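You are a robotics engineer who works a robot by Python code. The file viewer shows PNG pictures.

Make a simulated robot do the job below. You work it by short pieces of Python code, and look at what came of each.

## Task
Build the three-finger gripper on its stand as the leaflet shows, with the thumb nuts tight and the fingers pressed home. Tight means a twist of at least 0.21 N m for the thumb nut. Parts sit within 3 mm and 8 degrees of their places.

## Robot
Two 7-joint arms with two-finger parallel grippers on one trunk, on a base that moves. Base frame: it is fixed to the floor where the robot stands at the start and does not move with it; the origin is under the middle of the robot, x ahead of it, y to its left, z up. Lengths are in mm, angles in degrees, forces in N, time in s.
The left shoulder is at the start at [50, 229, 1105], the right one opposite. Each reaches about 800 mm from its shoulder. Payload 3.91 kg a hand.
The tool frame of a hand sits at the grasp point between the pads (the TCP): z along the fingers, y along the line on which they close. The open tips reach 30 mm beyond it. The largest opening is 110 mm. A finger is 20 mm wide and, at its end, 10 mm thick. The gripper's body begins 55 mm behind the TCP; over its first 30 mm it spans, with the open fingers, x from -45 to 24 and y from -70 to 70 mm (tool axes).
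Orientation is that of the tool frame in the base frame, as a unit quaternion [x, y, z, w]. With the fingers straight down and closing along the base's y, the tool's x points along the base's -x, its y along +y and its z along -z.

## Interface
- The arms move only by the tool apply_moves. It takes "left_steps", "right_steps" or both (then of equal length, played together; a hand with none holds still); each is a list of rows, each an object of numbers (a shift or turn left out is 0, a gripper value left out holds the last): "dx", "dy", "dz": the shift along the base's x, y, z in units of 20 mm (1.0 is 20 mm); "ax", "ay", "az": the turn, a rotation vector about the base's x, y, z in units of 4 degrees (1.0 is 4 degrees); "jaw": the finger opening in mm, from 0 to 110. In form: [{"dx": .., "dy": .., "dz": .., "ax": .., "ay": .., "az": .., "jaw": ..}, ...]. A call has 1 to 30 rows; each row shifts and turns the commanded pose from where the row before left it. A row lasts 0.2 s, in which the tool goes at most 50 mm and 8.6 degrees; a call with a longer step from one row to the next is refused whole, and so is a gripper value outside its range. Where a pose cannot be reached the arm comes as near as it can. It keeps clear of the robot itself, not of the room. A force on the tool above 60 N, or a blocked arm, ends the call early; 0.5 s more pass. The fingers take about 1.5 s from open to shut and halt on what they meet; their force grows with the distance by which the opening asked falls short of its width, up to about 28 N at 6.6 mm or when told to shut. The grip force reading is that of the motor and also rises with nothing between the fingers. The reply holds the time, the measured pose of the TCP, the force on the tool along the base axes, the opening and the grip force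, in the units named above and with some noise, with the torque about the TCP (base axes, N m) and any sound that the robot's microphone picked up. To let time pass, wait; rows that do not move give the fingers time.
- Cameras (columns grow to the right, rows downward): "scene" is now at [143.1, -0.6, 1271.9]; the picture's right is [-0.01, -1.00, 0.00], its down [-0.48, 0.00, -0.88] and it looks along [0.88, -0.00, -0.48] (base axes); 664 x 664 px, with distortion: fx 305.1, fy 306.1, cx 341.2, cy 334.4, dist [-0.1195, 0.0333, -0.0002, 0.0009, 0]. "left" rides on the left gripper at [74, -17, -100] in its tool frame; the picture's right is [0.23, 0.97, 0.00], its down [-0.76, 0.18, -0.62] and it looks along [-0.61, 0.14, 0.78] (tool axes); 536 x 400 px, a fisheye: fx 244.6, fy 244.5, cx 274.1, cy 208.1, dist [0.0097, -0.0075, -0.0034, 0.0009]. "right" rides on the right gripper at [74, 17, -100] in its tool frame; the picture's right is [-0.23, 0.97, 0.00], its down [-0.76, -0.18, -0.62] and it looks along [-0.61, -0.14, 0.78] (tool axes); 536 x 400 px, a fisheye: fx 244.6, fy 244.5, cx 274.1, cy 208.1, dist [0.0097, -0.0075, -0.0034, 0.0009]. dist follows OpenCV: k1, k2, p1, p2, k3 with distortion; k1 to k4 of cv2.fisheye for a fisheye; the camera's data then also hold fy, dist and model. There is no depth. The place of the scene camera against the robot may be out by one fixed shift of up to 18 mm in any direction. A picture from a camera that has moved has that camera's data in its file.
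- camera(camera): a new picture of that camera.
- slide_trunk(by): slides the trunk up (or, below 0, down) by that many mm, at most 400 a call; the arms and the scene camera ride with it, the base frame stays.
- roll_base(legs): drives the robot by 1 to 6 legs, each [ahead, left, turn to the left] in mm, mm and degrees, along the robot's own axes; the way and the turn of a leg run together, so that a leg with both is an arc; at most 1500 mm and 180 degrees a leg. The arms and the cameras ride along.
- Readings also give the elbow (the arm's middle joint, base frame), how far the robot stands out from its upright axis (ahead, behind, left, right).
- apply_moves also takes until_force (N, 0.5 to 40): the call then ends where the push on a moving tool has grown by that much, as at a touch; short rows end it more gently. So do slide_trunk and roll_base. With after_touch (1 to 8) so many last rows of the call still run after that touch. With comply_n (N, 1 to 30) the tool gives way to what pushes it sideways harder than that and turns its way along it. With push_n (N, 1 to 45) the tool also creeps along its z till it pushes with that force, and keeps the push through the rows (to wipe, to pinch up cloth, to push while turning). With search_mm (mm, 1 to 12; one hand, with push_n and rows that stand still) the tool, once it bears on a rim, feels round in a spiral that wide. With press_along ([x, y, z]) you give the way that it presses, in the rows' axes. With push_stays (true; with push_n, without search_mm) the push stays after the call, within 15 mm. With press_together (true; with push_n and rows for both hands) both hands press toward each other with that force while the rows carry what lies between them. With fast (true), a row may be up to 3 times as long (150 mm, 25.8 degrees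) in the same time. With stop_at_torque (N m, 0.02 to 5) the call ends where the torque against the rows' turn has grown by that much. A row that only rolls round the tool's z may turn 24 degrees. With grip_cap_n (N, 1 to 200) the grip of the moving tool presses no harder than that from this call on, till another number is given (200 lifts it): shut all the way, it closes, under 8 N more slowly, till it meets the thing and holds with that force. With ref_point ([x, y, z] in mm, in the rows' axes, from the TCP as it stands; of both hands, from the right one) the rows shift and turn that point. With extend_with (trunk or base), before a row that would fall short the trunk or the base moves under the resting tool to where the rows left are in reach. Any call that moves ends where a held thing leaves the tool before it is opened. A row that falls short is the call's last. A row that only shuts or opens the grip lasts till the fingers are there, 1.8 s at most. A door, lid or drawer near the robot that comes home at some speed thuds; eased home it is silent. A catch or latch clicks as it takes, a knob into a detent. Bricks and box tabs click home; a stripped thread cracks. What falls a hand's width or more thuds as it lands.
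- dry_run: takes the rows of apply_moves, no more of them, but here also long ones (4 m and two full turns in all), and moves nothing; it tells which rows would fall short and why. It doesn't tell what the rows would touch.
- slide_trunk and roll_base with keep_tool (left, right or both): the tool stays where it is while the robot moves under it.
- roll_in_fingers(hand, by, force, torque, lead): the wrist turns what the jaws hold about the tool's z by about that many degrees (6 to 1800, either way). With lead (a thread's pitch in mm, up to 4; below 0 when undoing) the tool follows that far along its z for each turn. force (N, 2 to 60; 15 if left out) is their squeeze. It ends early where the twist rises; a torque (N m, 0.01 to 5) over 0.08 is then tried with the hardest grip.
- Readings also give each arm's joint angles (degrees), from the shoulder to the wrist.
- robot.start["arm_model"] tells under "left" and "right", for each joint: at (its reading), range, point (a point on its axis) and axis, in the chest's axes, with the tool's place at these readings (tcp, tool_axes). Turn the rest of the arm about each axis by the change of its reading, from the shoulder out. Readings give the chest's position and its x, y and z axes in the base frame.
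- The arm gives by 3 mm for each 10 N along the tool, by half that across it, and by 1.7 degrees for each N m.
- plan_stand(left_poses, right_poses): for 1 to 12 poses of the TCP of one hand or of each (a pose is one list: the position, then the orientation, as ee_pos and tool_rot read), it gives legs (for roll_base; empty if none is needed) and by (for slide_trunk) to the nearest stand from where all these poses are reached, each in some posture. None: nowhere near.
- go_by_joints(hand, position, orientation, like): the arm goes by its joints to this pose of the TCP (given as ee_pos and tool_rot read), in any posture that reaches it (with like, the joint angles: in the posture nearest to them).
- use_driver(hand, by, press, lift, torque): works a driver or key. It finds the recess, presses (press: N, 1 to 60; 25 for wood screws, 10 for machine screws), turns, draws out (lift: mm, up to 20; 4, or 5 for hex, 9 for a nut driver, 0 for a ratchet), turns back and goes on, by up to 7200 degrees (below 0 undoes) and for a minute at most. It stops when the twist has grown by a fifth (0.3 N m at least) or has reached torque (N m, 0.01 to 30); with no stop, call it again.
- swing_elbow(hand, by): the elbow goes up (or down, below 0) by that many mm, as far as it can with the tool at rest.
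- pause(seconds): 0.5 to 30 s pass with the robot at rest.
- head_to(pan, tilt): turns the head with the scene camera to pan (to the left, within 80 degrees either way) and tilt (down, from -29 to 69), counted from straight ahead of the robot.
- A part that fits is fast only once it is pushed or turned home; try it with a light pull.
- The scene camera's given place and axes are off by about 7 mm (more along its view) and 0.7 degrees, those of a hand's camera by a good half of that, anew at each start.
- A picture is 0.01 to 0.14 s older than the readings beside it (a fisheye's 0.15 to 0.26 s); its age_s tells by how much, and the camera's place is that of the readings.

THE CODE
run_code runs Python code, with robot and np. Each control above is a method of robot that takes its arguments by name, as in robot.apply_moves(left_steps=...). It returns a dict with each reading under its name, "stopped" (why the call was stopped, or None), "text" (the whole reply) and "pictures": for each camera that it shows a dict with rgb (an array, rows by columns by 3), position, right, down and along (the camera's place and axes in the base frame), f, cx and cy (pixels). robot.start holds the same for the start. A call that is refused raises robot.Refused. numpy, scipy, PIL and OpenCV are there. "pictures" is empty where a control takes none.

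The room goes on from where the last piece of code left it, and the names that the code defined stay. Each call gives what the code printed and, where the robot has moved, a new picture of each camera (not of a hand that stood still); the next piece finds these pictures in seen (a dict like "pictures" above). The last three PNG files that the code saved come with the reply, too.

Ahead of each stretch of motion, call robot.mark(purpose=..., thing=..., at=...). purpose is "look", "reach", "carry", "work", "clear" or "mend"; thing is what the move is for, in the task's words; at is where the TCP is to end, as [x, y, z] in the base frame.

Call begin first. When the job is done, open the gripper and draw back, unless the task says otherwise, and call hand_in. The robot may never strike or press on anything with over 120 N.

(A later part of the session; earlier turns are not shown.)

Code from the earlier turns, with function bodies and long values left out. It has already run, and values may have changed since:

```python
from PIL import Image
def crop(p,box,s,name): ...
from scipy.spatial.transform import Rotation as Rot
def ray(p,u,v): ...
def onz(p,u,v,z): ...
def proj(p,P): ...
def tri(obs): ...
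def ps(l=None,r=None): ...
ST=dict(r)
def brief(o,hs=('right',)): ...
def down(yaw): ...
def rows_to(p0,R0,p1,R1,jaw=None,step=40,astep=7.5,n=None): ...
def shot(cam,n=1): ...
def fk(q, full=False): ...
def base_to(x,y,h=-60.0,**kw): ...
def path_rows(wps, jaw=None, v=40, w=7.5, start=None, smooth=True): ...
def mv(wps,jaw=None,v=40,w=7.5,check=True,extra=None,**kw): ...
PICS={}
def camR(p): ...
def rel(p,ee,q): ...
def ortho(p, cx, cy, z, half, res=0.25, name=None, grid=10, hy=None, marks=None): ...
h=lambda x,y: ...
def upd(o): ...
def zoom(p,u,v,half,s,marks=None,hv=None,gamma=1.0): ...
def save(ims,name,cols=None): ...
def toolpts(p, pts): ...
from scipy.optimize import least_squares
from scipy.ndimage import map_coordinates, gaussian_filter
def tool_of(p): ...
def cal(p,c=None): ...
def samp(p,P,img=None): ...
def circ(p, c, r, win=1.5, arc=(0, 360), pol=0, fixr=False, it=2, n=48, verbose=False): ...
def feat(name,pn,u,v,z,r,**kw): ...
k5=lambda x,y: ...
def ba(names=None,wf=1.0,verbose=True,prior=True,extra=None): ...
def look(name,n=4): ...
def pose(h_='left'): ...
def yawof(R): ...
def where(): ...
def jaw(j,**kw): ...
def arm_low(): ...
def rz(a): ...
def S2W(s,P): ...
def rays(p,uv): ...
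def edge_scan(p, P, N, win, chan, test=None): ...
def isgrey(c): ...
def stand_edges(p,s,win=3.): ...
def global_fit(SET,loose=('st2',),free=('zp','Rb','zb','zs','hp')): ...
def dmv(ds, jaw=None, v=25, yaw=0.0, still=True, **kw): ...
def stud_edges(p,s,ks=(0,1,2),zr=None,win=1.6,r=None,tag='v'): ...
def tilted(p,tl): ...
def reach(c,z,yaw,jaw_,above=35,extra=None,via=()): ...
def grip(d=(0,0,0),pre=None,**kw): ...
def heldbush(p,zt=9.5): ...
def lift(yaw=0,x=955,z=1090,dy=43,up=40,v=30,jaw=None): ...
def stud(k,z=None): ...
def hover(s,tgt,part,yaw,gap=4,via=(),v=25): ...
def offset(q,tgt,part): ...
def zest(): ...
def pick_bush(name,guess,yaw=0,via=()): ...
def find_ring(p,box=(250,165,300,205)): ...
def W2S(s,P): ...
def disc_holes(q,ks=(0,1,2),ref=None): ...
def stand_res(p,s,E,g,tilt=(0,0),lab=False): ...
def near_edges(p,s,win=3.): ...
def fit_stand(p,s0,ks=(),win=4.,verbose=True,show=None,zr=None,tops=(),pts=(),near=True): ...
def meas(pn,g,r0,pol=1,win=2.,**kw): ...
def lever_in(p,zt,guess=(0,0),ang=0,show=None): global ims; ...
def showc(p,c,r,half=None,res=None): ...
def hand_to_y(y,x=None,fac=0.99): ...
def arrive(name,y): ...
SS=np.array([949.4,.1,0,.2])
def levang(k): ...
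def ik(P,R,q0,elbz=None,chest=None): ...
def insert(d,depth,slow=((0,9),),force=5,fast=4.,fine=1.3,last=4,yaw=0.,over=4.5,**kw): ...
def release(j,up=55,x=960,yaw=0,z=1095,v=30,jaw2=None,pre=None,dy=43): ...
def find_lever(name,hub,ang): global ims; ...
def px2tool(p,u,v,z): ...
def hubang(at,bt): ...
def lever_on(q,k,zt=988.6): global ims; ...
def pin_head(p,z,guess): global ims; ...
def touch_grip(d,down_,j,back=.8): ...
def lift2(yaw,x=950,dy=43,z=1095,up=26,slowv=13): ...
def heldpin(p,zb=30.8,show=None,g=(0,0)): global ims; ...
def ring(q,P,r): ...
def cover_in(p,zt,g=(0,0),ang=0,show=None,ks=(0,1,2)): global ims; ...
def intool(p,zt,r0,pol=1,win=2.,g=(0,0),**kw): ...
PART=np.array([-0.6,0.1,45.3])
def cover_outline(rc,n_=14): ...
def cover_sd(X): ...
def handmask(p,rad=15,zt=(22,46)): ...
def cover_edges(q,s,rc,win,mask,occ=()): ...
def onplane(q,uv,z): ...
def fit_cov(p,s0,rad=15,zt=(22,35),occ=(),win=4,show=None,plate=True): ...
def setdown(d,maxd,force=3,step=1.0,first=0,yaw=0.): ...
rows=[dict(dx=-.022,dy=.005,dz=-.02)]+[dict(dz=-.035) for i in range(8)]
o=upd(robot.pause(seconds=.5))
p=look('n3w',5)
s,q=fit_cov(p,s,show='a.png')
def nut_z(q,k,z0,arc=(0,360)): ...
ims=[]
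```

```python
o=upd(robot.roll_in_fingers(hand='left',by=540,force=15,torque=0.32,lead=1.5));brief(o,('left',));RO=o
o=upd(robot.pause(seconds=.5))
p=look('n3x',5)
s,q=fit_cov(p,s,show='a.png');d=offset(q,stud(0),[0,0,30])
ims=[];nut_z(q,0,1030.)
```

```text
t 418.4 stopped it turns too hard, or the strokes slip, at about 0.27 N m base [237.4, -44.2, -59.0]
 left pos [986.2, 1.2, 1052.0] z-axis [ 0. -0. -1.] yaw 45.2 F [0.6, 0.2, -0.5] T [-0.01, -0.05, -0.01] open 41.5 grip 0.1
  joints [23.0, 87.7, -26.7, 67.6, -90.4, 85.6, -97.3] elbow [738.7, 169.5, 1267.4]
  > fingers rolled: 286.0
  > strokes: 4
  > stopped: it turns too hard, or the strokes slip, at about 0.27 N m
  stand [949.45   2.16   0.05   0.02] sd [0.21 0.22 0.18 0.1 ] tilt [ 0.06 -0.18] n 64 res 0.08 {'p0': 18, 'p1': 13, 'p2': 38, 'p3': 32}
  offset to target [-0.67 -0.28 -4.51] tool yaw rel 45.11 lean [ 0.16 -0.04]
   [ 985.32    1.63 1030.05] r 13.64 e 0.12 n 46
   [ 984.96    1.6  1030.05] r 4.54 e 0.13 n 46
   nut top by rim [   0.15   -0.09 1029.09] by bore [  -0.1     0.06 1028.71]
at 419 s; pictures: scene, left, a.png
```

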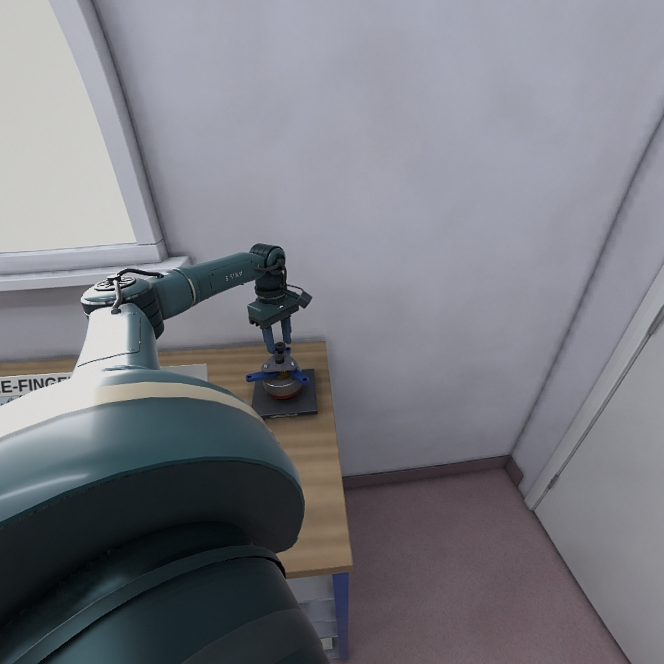

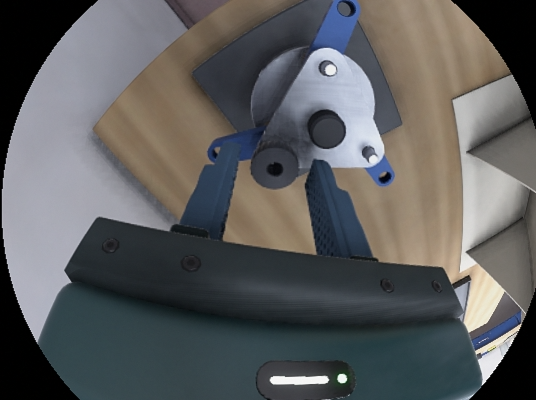

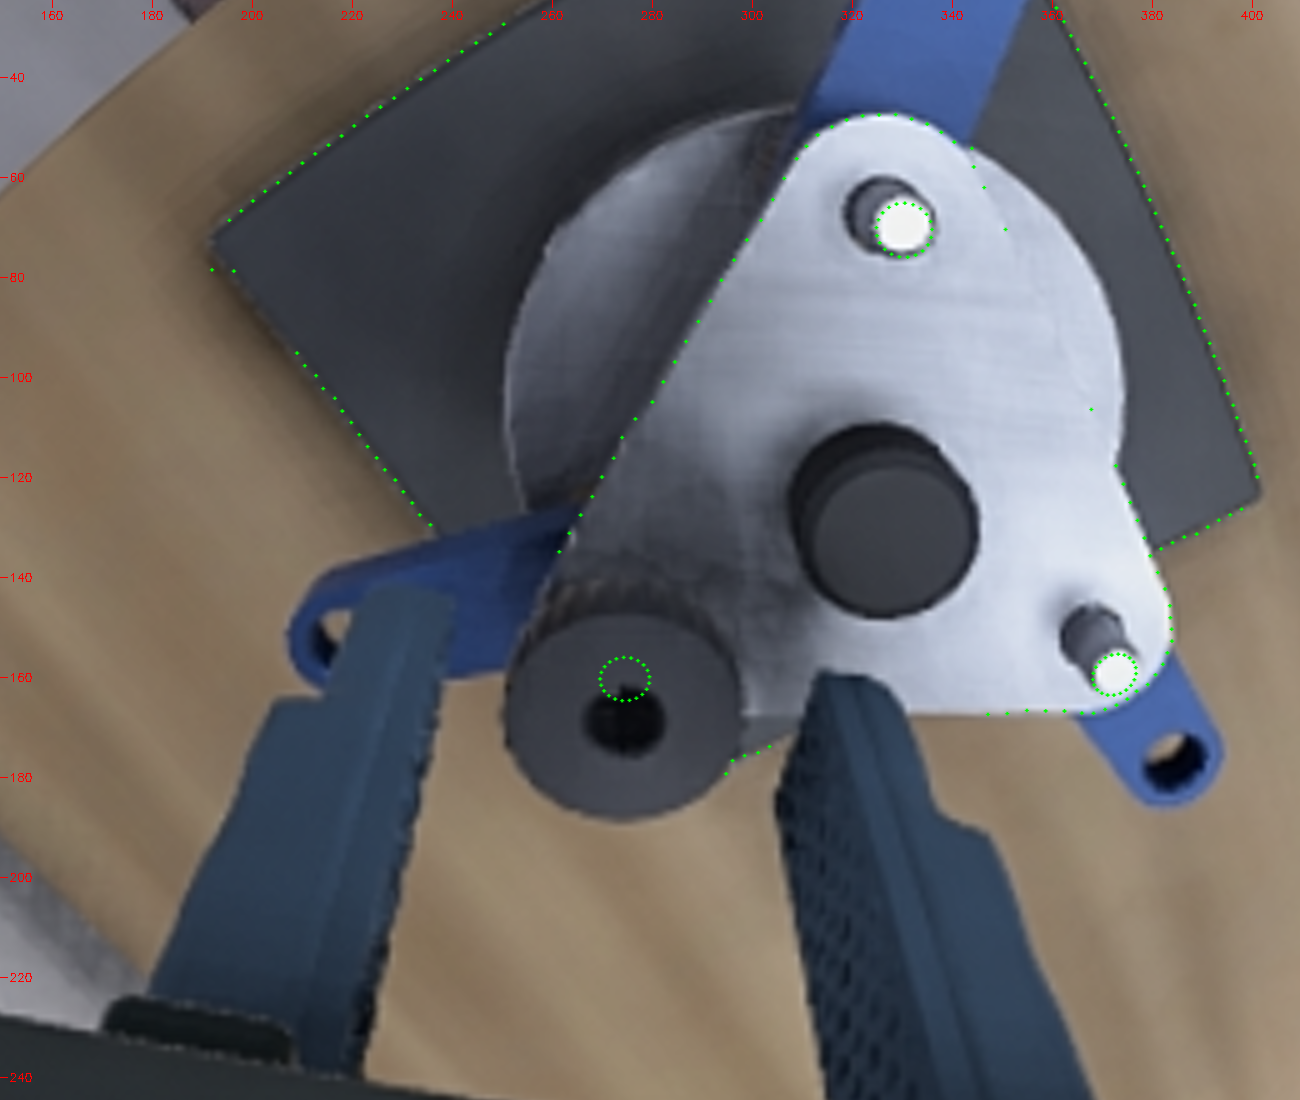

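```python
def torq(n=8):
    T=[]
    for i in range(n):
        o=upd(robot.pause(seconds=.5));T.append(list(o['left_torque'])+list(o['left_mean force']))
    T=np.array(T);print('  torque mean',T.mean(0)[:3].round(3),'sd',T.std(0)[:3].round(3),'F',T.mean(0)[3:].round(1),'z:',T[:,2]);return T.mean(0)
o=upd(robot.apply_moves(left_steps=[dict(dx=-.025,dy=-.01,dz=-.04,jaw=32.),dict(jaw=0.),dict(az=-.5),dict(az=-.5),dict(az=-.5),dict(az=-.5)]));brief(o,('left',))
torq(4)
```

```text
t 420.8 stopped None base [237.4, -44.2, -59.0]
 left pos [986.3, 0.7, 1051.5] z-axis [-0. -0. -1.] yaw 37.7 F [-0.4, -1.0, 0.5] T [0.03, 0.02, 0.3] open 26.5 grip 27.6
  joints [23.0, 87.5, -26.7, 67.4, -90.6, 85.6, -104.8] elbow [736.1, 169.5, 1262.7]
  > left joints allow a turn about the tool's z of: [60.0, -270.0]
  torque mean [ 0.02 -0.    0.12] sd [0.01 0.01 0.03] F [ 0.2 -0.1  0.4] z: [0.17 0.12 0.09 0.09]
at 423 s; pictures: scene, left
```

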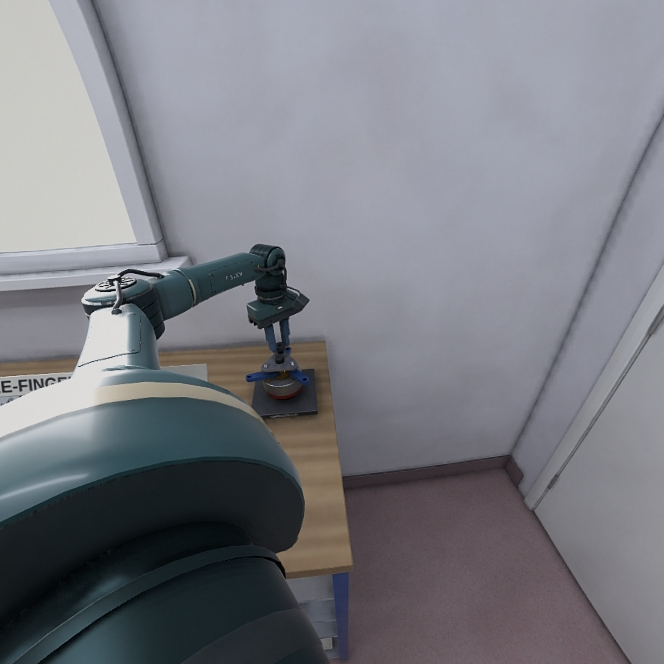

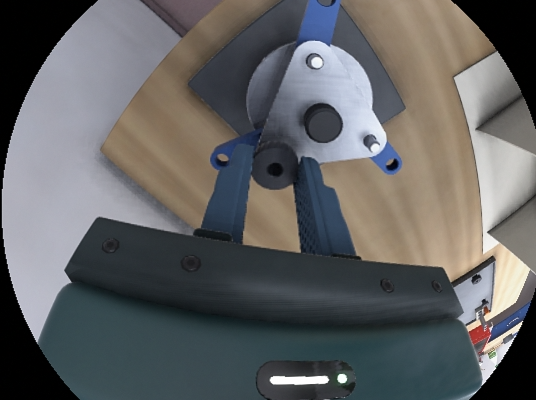

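```python
robot.mark(purpose='clear',thing='thumb nut',at=[945,0,1095])
release(36,up=16,x=925,yaw=110,z=1095,jaw2=42)
robot.mark(purpose='reach',thing='thumb nut',at=[825,576,950])
hand_to_y(576,x=215)
p=look('n2a',5)
ims=[]
cb=meas(p,[825,575.5,927.4],4.4,pol=1,win=3)
Image.fromarray(zoom(p,330,120,170,3,hv=110)).save('a.png')
a=PICS['n3a'];b=PICS['n3b']
save([zoom(a,420,120,30,12),zoom(b,480,175,30,12)],'b.png')
```

```text
t 426.1 stopped None base [237.5, -44.2, -59.0]
 left pos [947.9, -3.2, 1095.0] z-axis [ 0.  0. -1.] yaw 110.2 F [0.3, 0.1, 0.0] T [0.02, -0.02, -0.02] open 42.7 grip 0.0
  joints [21.0, 100.9, -32.4, 81.0, -78.1, 80.8, -25.7] elbow [722.5, 190.0, 1329.6]
  > left joints allow a turn about the tool's z of: [140.0, -200.0]
  arm centre line to leaflet top edge 162 shoulder [ 461.02   30.05 1279.48] elbow [ 722.89  189.29 1330.37] wrist [ 949.74   -3.21 1286.85]
t 429.4 stopped None base [221.5, 526.4, -59.7]
 left pos [931.8, 558.7, 1096.3] z-axis [ 0.  0. -1.] yaw 109.4 F [0.5, 0.0, -0.1] T [0.0, 0.01, -0.01] open 42.7 grip 0.1
  joints [21.0, 101.0, -32.4, 81.1, -78.0, 80.8, -25.8] elbow [706.3, 753.6, 1333.7]
   [824.39 573.01 927.4 ] r 4.26 e 0.17 n 48
at 429 s; pictures: scene, right, left, a.png, b.png
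```

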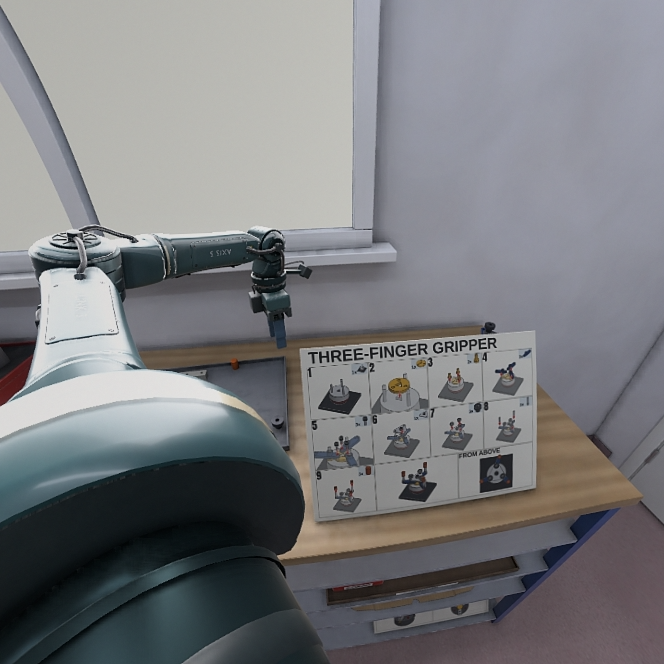

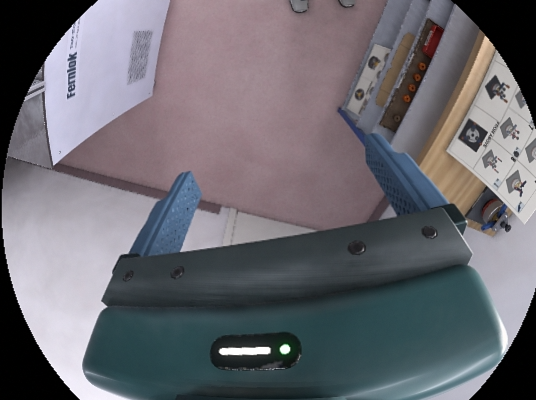

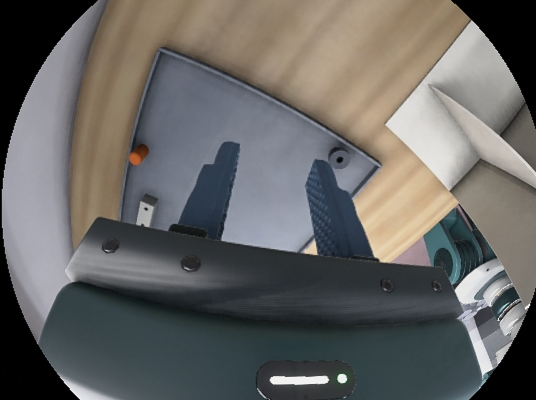

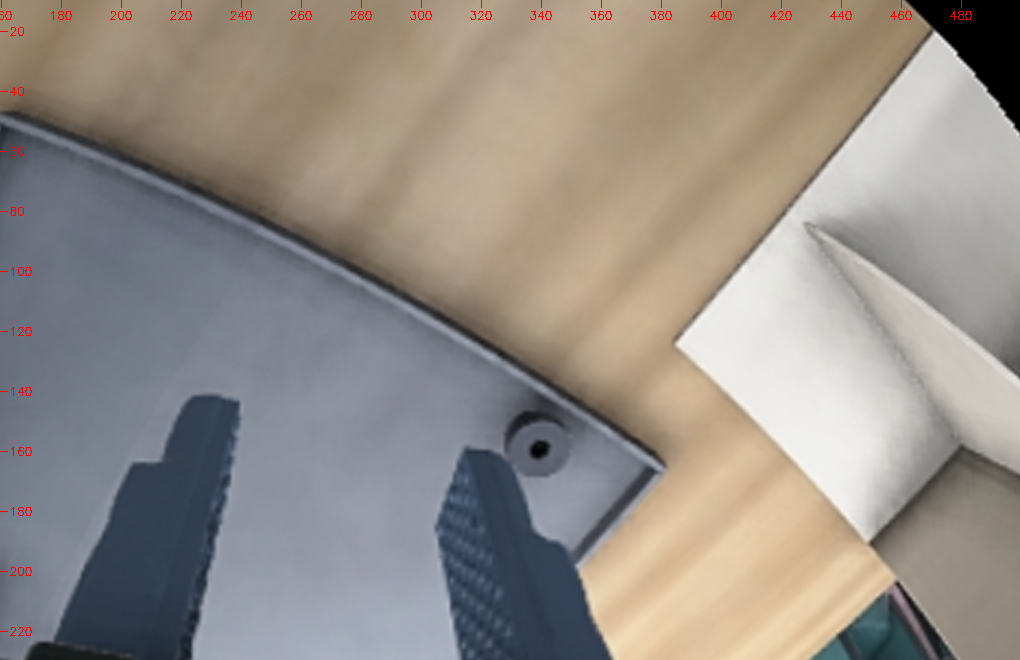

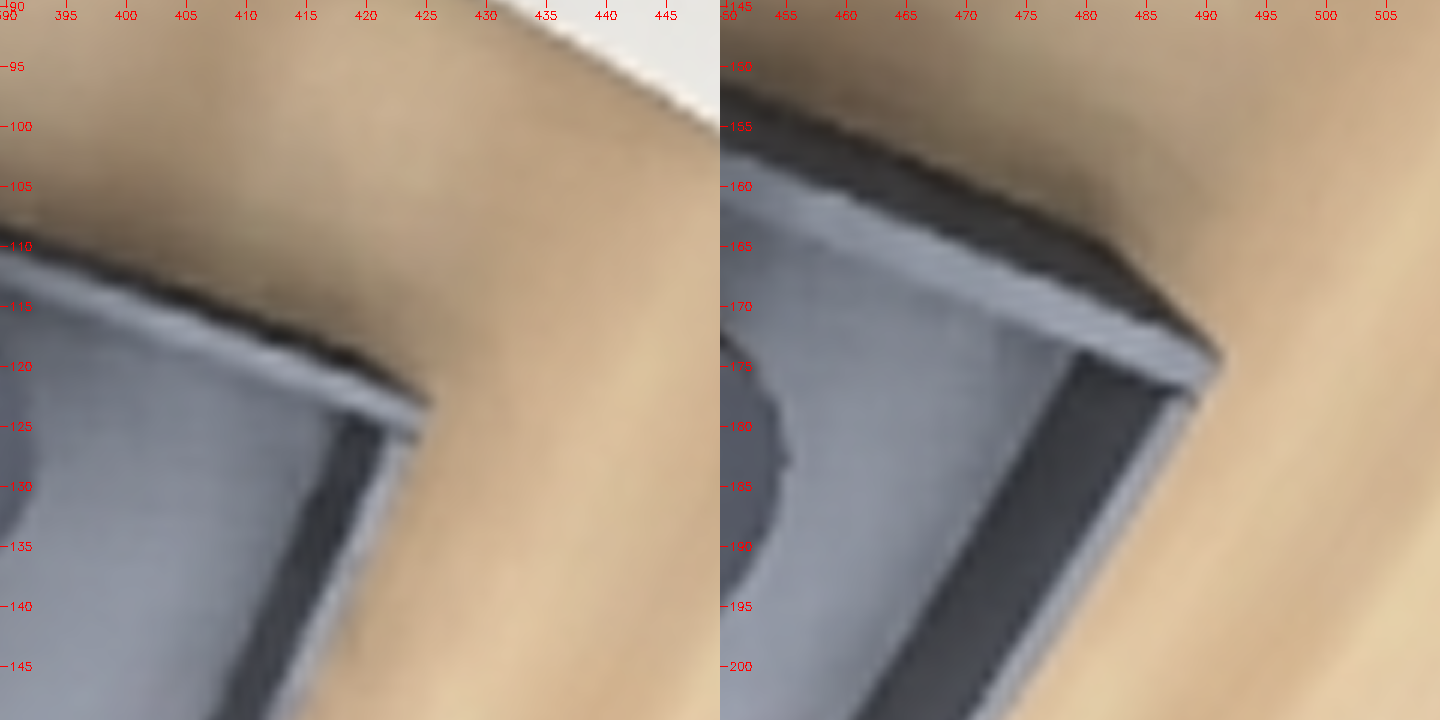

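```python
B=onz(b,481.7,164.7,902);print('corner bottom',B)
for z in (912,914,916,918): print(z,onz(b,491.3,174.3,z))
p=PICS['n2a']
for u,v in ((385,124),(450,190),(470,20),(428,84),(480,158)): print((u,v),onz(p,u,v,904))
Image.fromarray(ortho(p,830,560,915,70,.2)).save('a.png')
rows=path_rows([([850,570,1020],down(110)),([cb[0],cb[1],985],None),([cb[0],cb[1],953],None)],42,32)
print(robot.dry_run(left_steps=rows)['text'])
```

```text
corner bottom [763.23 548.83 902.  ]
912 [755.54 550.35 912.  ]
914 [758.5 549.9 914. ]
916 [761.47 549.44 916.  ]
918 [764.44 548.99 918.  ]
(385, 124) [794.38 502.04 904.  ]
(450, 190) [603.52 502.25 904.  ]
(470, 20) [793.6  293.62 904.  ]
(428, 84) [783.45 418.76 904.  ]
(480, 158) [603.6  420.74 904.  ]
every row is in reach
at 429 s; pictures: scene, a.png
```

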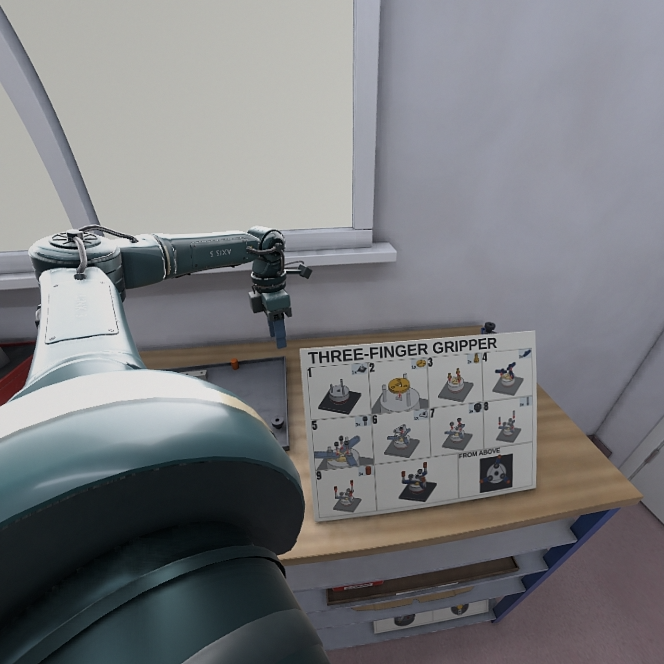

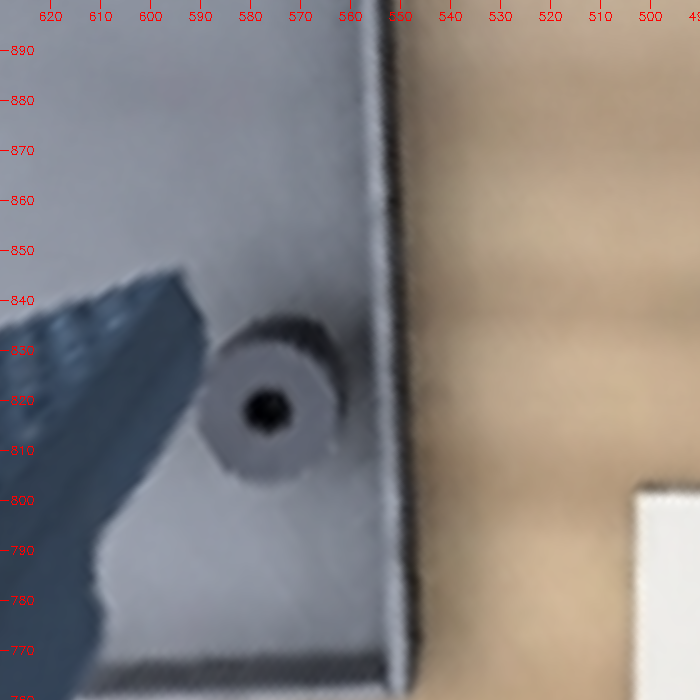

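```python
reach([824.6,574],953,108,40,via=[([850,570,1030],down(108))])
p=look('n2b',5)
ims=[]
cb2=meas(p,[824.6,574,927.4],4.4,pol=1,win=2.5)
cr2=meas(p,cb2,13.55,pol=0,win=1.2)
print('TCP',p['t'],ST['left_ee_pos'],'in tool',p['Rt'].T@(cr2-p['t']))
Image.fromarray(zoom(p,274,170,100,5,hv=90)).save('a.png');save(ims,'b.png')
```

```text
t 431.5 stopped None base [221.5, 526.9, -59.7]
 left pos [824.1, 574.2, 952.5] z-axis [ 0.   -0.01 -1.  ] yaw 108.0 F [0.3, 0.0, 0.6] T [-0.01, 0.0, 0.01] open 40.0 grip 0.1
  joints [17.4, 105.4, -59.1, 104.5, -83.2, 46.9, -10.7] elbow [699.3, 760.0, 1344.8]
  > left joints allow a turn about the tool's z of: [160.0, -180.0]
   [824.96 574.04 927.4 ] r 4.26 e 0.10 n 48
   [824.59 574.22 927.4 ] r 13.70 e 0.13 n 46
TCP [823.62 574.44 951.92] [824.1, 574.2, 952.5] in tool [ 0.4  -0.92 24.52]
at 432 s; pictures: scene, left, a.png, b.png
```

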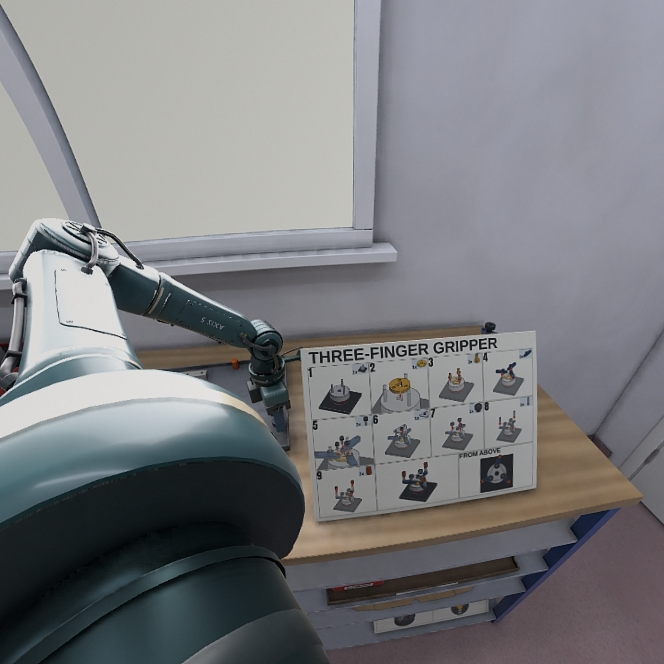

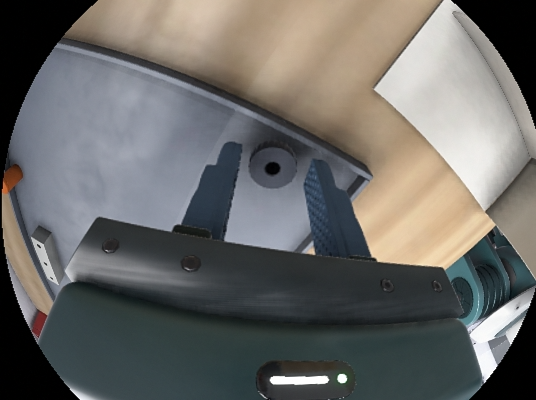

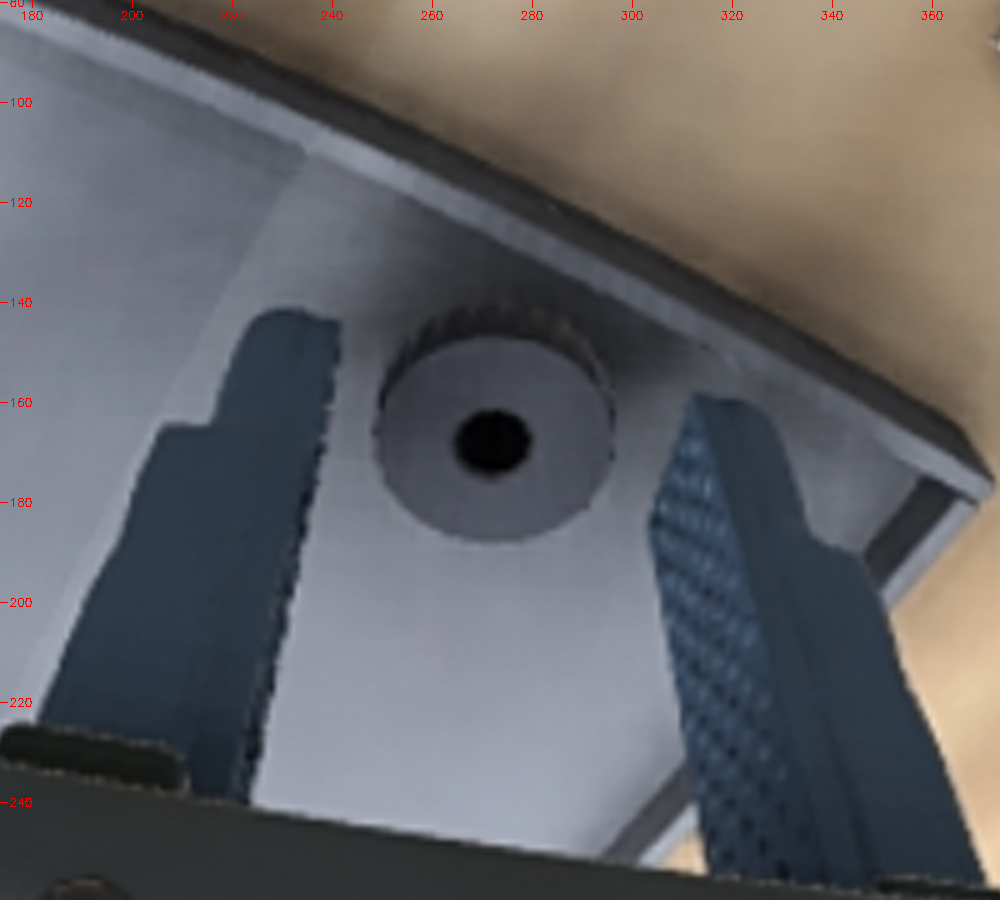

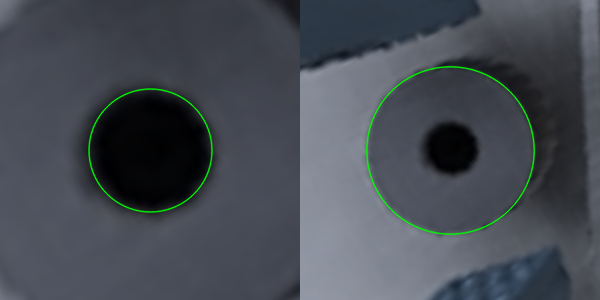

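```python
grip([0.85,0.1,-2.0])
robot.pause(seconds=.5)
p0=look('n2g',4)
ims=[];intool(p0,23.0,13.55,pol=0,win=1.5)
robot.mark(purpose='carry',thing='thumb nut',at=[931,31,1058])
t,R=pose();bx,by,bh=ST['robot x, y, heading']
r1=[dict(dz=.25),dict(dz=.45),dict(dz=.8)]
r2=path_rows([(t+[10,0,60],None),([932,by+50,1100],down(150))],v=30,start=(t+[0,0,30],R))
print(robot.dry_run(left_steps=r1+r2)['text'])
o=upd(robot.apply_moves(left_steps=r1+r2));brief(o,('left',))
assert o['stopped'] is None and ST['left_opening']>20
hand_to_y(31,x=218)
p=look('n2s',5)
v=intool(p,23.0,13.55,pol=0,win=1.5);save(ims,'b.png')
NUTOCC=[(stud(0),14.5,1008,1030)]
s,q=fit_cov(p,SS,occ=NUTOCC,win=5,show='a.png')
```

```text
t 432.2 stopped None base [221.5, 526.9, -59.7]
 left pos [825.3, 574.7, 950.6] z-axis [ 0.   -0.01 -1.  ] yaw 108.0 F [-0.2, -0.6, 0.9] T [-0.05, 0.0, 0.02] open 26.4 grip 27.8
  joints [17.3, 104.9, -59.1, 103.9, -83.3, 47.0, -11.0] elbow [703.2, 761.3, 1343.3]
  > left joints allow a turn about the tool's z of: [160.0, -180.0]
   [824.61 576.03 926.61] r 13.66 e 0.10 n 45
    in tool [-0.65  0.08 23.  ]
every row is in reach
t 435.5 stopped None base [221.5, 526.9, -59.7]
 left pos [935.0, 574.3, 1100.5] z-axis [-0.01  0.   -1.  ] yaw 149.6 F [0.2, 0.4, -0.6] T [-0.03, 0.01, -0.02] open 26.2 grip 28.2
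  joints [16.7, 105.1, -33.0, 80.1, -72.4, 77.7, 11.1] elbow [702.9, 752.8, 1348.9]
  > left joints allow a turn about the tool's z of: [180.0, -210.0]
  arm centre line to leaflet top edge 172 shoulder [ 443.49  599.94 1276.9 ] elbow [ 702.16  756.21 1348.98] wrist [ 935.5   575.94 1290.06]
t 438.7 stopped None base [224.8, -19.1, -59.8]
 left pos [941.2, 33.6, 1099.8] z-axis [-0.01 -0.   -1.  ] yaw 149.7 F [-0.3, 0.1, 0.2] T [-0.04, 0.0, 0.0] open 26.2 grip 28.4
  joints [16.8, 105.2, -33.2, 80.2, -72.3, 77.6, 11.0] elbow [708.7, 211.2, 1346.1]
   [ 939.84   34.6  1076.81] r 13.43 e 0.13 n 43
    in tool [ 1.2  -0.17 22.99]
  stand [948.58   5.28   0.21   0.07] sd [0.43 0.31 0.29 0.12] tilt [ 0.52 -0.18] n 60 res 0.08 {'p1': 36, 'p2': 25, 'p3': 45}
at 439 s; pictures: scene, right, left, b.png, a.png
```

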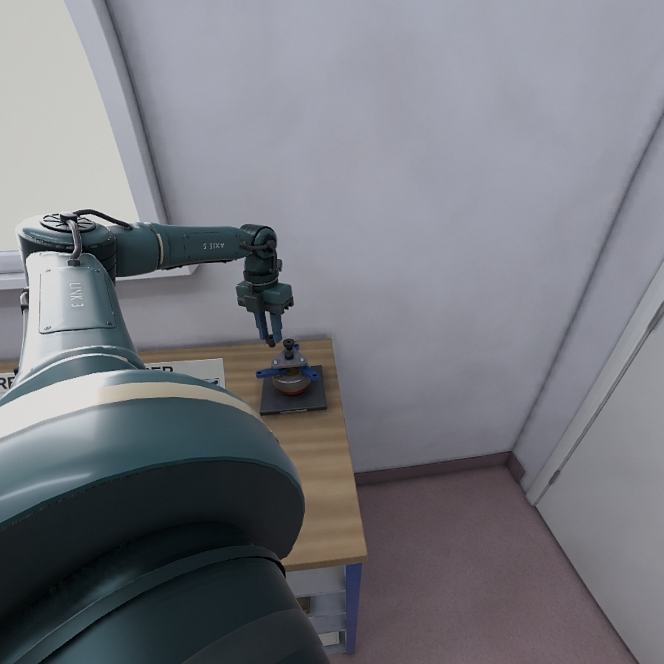

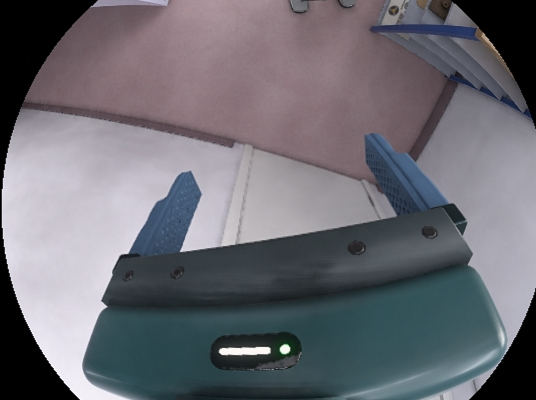

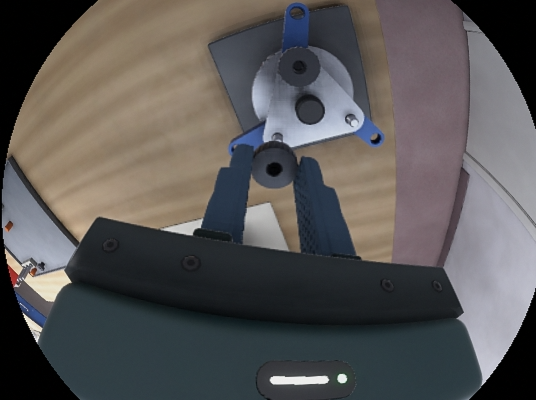

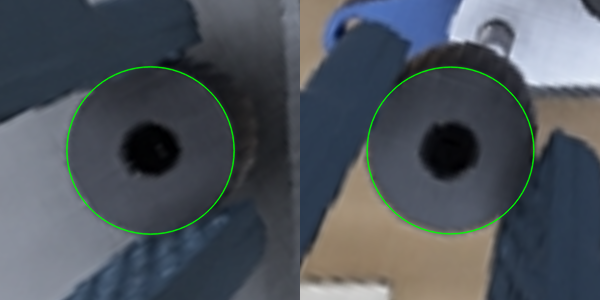

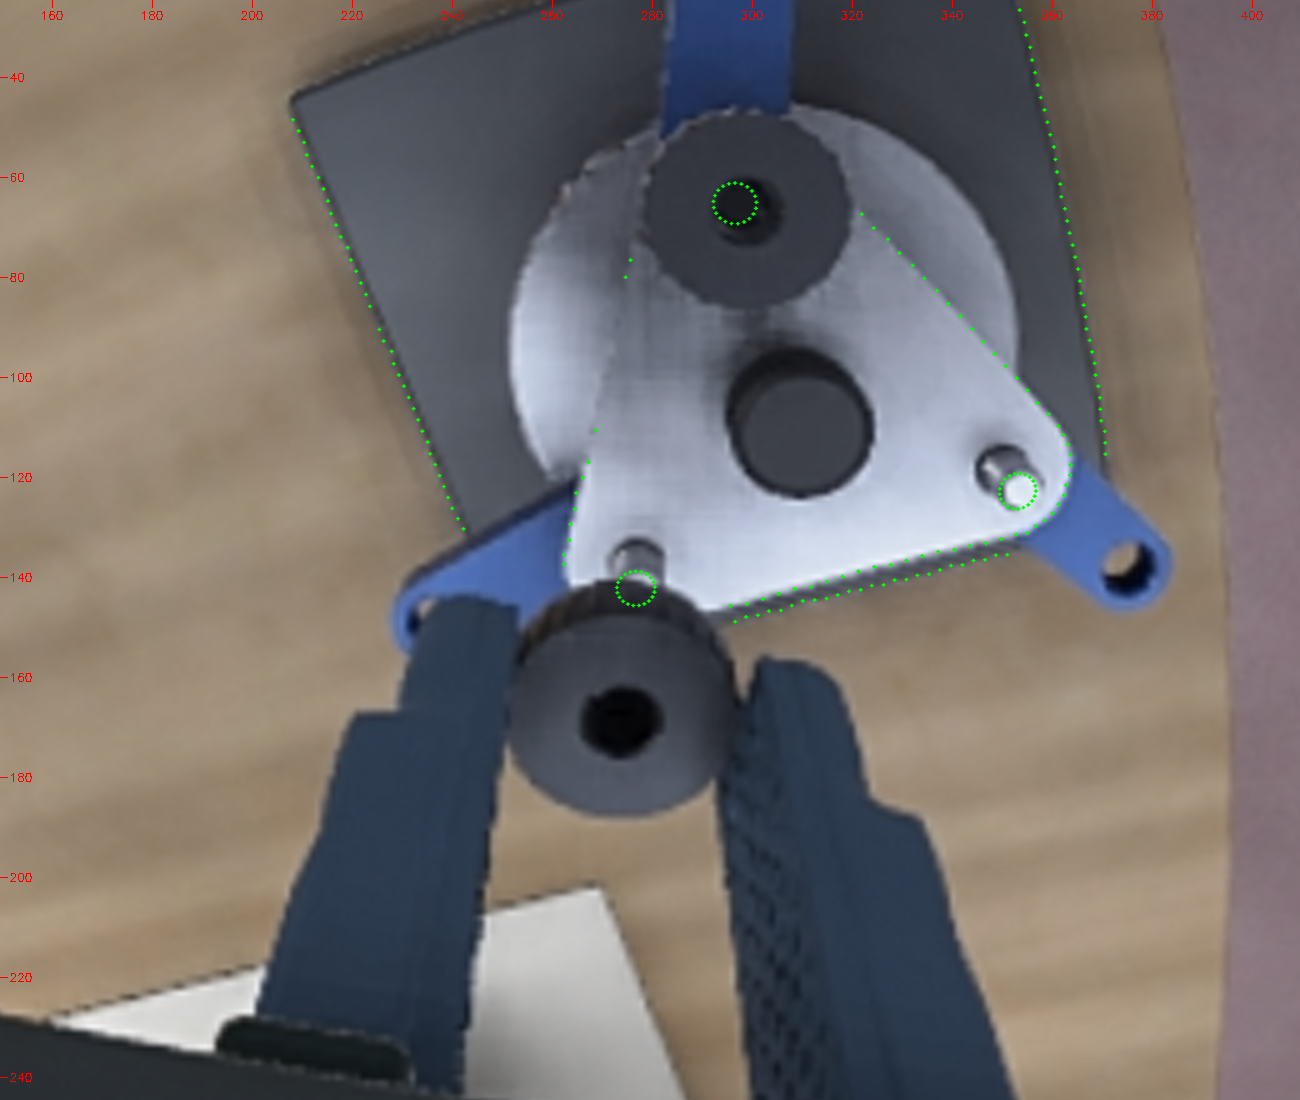

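```python
o=upd(robot.pause(seconds=.5));print(o['left_opening'],o['left_ee_pos'])
p=look('n2s2',8)
s,q=fit_cov(p,SS,occ=NUTOCC,win=5)
ims=[];v=intool(p,23.0,13.55,pol=0,win=1.5,g=(1,0));intool(p,23.0,4.4,pol=1,win=1.5,g=(1,0))
save([zoom(PICS[n],274,165,32,10,gamma=.6) for n in ('n3s','n2g','n2s2')],'a.png')
```

```text
26.2 [940.3, 34.6, 1099.3]
  stand [950.64   2.53  -0.34   0.16] sd [0.44 0.32 0.3  0.12] tilt [ 0.23 -0.15] n 63 res 0.12 {'p1': 34, 'p2': 26, 'p3': 45}
   [ 941.72   33.8  1076.38] r 13.44 e 0.13 n 41
    in tool [ 1.2  -0.11 23.  ]
   [ 941.53   33.98 1076.38] r 4.75 e 0.08 n 44
    in tool [ 0.95 -0.17 23.  ]
at 439 s; pictures: scene, a.png
```

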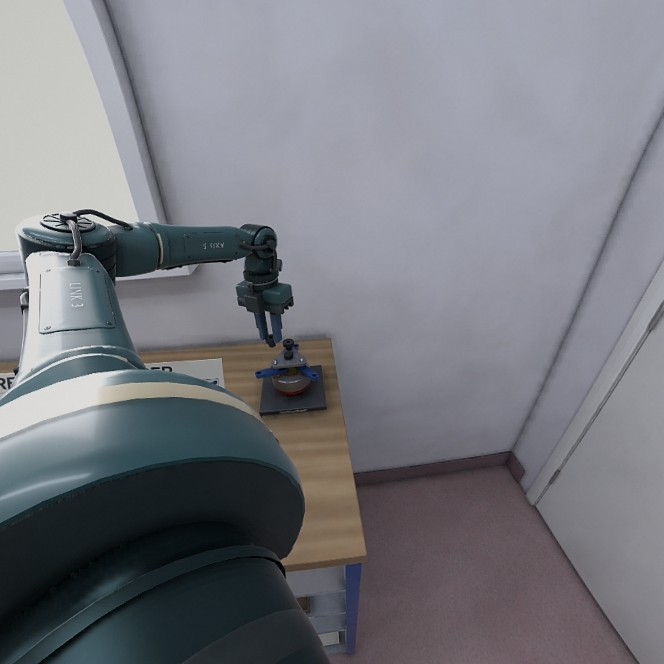

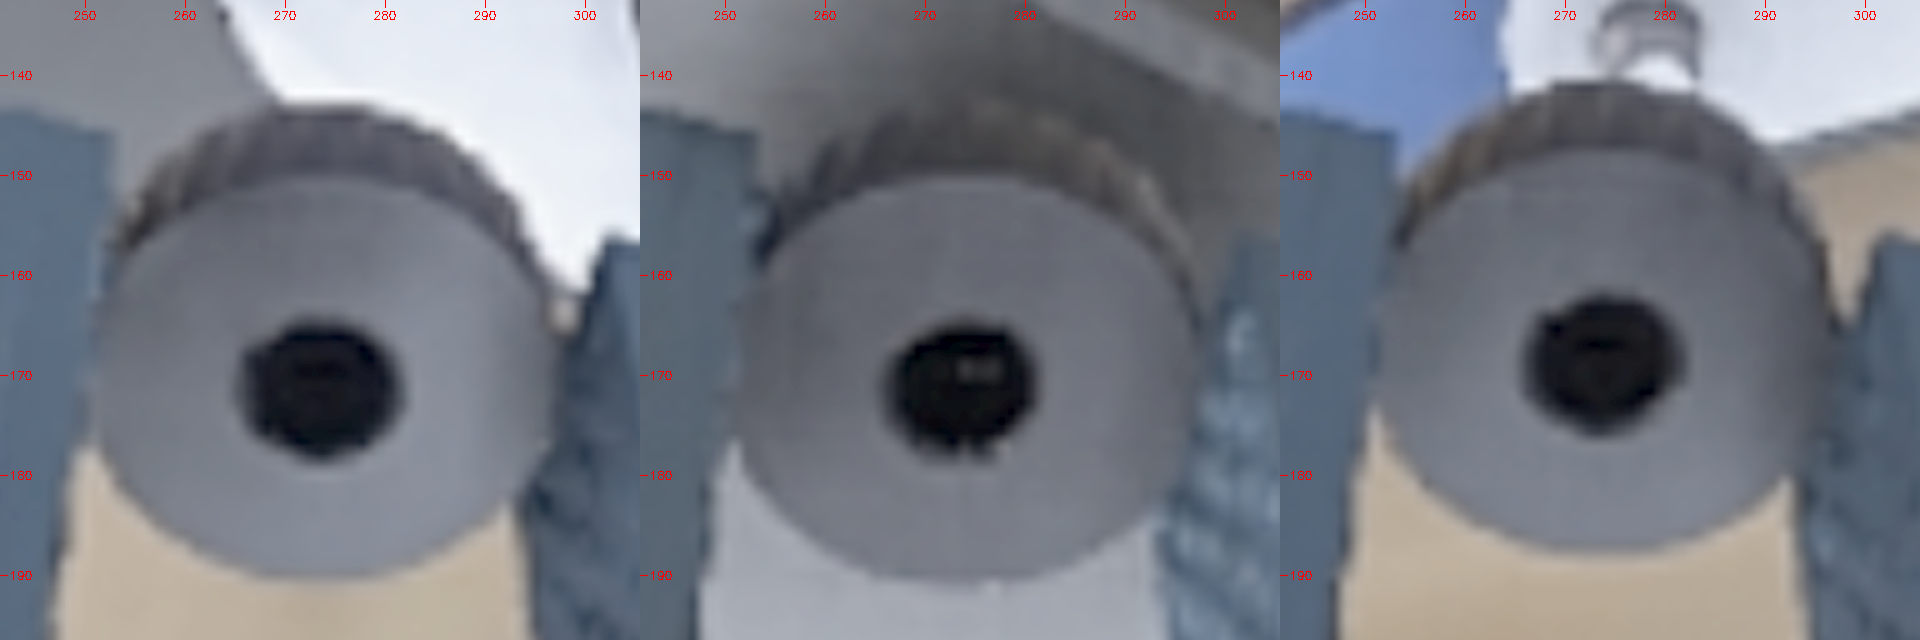

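```python
def toolproj(p,X): return proj(p,(p['Rt']@np.atleast_2d(X).T).T+p['t'])
def fit_disc(p,x0,r=13.55,h=10.,fixy=None,show=None,rb=None):
    # x: centre of the top face in the tool frame and tilt about tool y (deg); top rim + lower rim on the camera's side
    img=p['rgb'].astype(float);x=np.array(x0,float)
    def pts(x,a,dz,rr):
        Ry=Rot.from_euler('y',x[3],degrees=True).as_matrix()
        L=np.stack([rr*np.cos(a),rr*np.sin(a),dz+0*rr*a],-1);return L@Ry.T+x[:3]
    sets=[(np.radians(np.r_[np.linspace(-62,55,26),np.linspace(118,242,28)]),0.),(np.radians(np.linspace(-55,30,18)),h)]
    for it in range(3):
        E=[]
        for a,dz in sets:
            w=1.3 if it==0 else .8;rs=np.linspace(r-w,r+w,41)
            P=pts(x,a[:,None],dz,rs[None,:]+0*a[:,None]);uv=toolproj(p,P.reshape(-1,3)).reshape(len(a),41,2)
            I=np.stack([map_coordinates(img[...,c],[uv[...,1],uv[...,0]],order=3) for c in range(3)],-1)
            g=np.linalg.norm(np.gradient(I,axis=1),axis=2);j=g.argmax(1);ok=(j>1)&(j<39)&(g.max(1)/(w/20)>10)
            E.append(uv[np.arange(len(a)),j][ok])
        cam=p['Rt'].T@(p['position']-p['t'])
        def f(x):
            Ry=Rot.from_euler('y',x[3],degrees=True).as_matrix();out=[]
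            for e,(a,dz),wt in zip(E,sets,(1,.5)):
                if len(e)==0: continue
                d=rays(p,e)@p['Rt']@Ry;c=Ry.T@(cam-x[:3]);Q=c+d*((dz-c[2])/d[:,2])[:,None];out.append((np.hypot(Q[:,0],Q[:,1])-r)/.12*wt)
            out.append([(x[1]-(0.05 if fixy is None else fixy))/.08])
            return np.concatenate(out)
        o=least_squares(f,x,loss='soft_l1');x=o.x
    Ry=Rot.from_euler('y',x[3],degrees=True).as_matrix()
    print('  top',x[:3],'tilt %.1f'%x[3],'bottom',x[:3]+Ry@[0,0,21.5],'sd',np.sqrt(np.diag(np.linalg.inv(o.jac.T@o.jac))),[len(e) for e in E])
    return x,np.concatenate(E)
ims=[]
for n in ('n3h','n3s','n3t','n3u','n2g','n2s','n2s2'):
    x,e=fit_disc(PICS[n],[-.6,0,23,0] if n not in('n2s','n2s2') else [.4,0,24.4,0])
    if n in('n3s','n2g','n2s2'): ims.append(zoom(PICS[n],274,165,32,10,e,gamma=.6))
save(ims,'a.png')
```

```text
top [-0.48 -0.02 22.88] tilt 0.3 bottom [-0.35 -0.02 44.37] sd [0.17 0.05 0.32 0.35] [51, 18]
  top [-0.53 -0.02 22.96] tilt 0.1 bottom [-0.48 -0.02 44.46] sd [0.17 0.05 0.31 0.35] [51, 17]
  top [-0.2  -0.12 22.38] tilt 0.6 bottom [ 0.04 -0.12 43.88] sd [0.2  0.05 0.37 0.41] [52, 16]
  top [-0.9   0.04 23.67] tilt -0.4 bottom [-1.06  0.04 45.17] sd [0.22 0.05 0.4  0.46] [52, 12]
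  top [ 0.15 -0.11 21.62] tilt 0.2 bottom [ 0.24 -0.11 43.12] sd [0.2  0.06 0.36 0.43] [54, 13]
  top [ 0.2  -0.03 24.71] tilt -0.1 bottom [ 0.15 -0.03 46.21] sd [0.18 0.06 0.33 0.39] [49, 18]
  top [ 0.24 -0.05 24.64] tilt -0.1 bottom [ 0.19 -0.05 46.14] sd [0.17 0.06 0.32 0.38] [51, 18]
at 439 s; pictures: a.png
```

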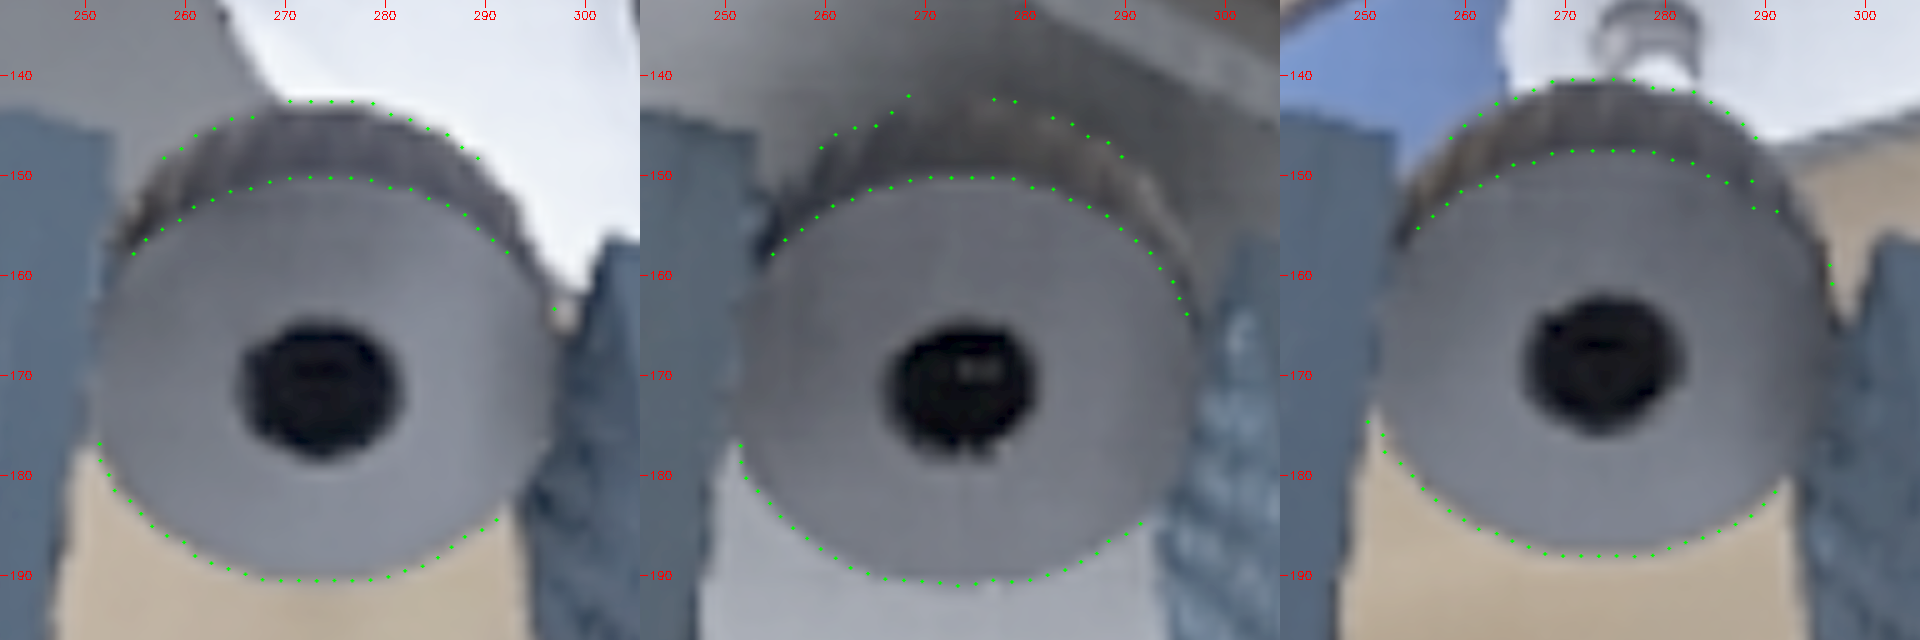

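```python
PART=np.array([0.2,0,46.3])
hover(s,stud(1),PART,150,gap=4)
p=look('n2t',6)
s,q=fit_cov(p,s,occ=NUTOCC,show='a.png')
x,e=fit_disc(p,[.2,0,24.7,0]);d=offset(q,stud(1),PART)
ims=[];nut_z(q,0,1029);c=meas(q,S2W(s,stud(2,1018.4))[0],3.,pol=0,win=1.);print(W2S(s,c)-stud(2,1018.4))
```

```text
t 440.3 stopped None base [224.8, -19.6, -59.8]
 left pos [934.5, 31.8, 1069.2] z-axis [ 0. -0. -1.] yaw 149.7 F [0.1, 0.0, -0.8] T [-0.02, 0.0, 0.02] open 26.2 grip 28.0
  joints [16.7, 104.8, -37.9, 83.0, -72.7, 71.7, 12.6] elbow [709.7, 209.7, 1347.0]
  > left joints allow a turn about the tool's z of: [180.0, -210.0]
  stand [948.68   1.33  -0.18   0.13] sd [0.54 0.28 0.24 0.12] tilt [ 0.33 -0.08] n 51 res 0.10 {'p0': 11, 'p1': 37, 'p3': 44}
  top [ 0.32 -0.1  24.47] tilt 0.2 bottom [ 0.39 -0.1  45.97] sd [0.18 0.06 0.34 0.4 ] [52, 18]
  offset to target [-0.66 -0.04 -3.55] tool yaw rel 149.70 lean [0.17 0.21]
   [ 984.62    0.66 1028.82] r 13.86 e 0.12 n 48
   [ 984.24    0.51 1028.82] r 4.92 e 0.11 n 41
   nut top by rim [   0.34   -0.43 1033.04] by bore [   0.27   -0.35 1035.87]
   [ 930.49  -30.68 1018.22] r 2.92 e 0.09 n 48
[[-0.27 -0.79  0.  ]]
at 440 s; pictures: scene, left, a.png
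```

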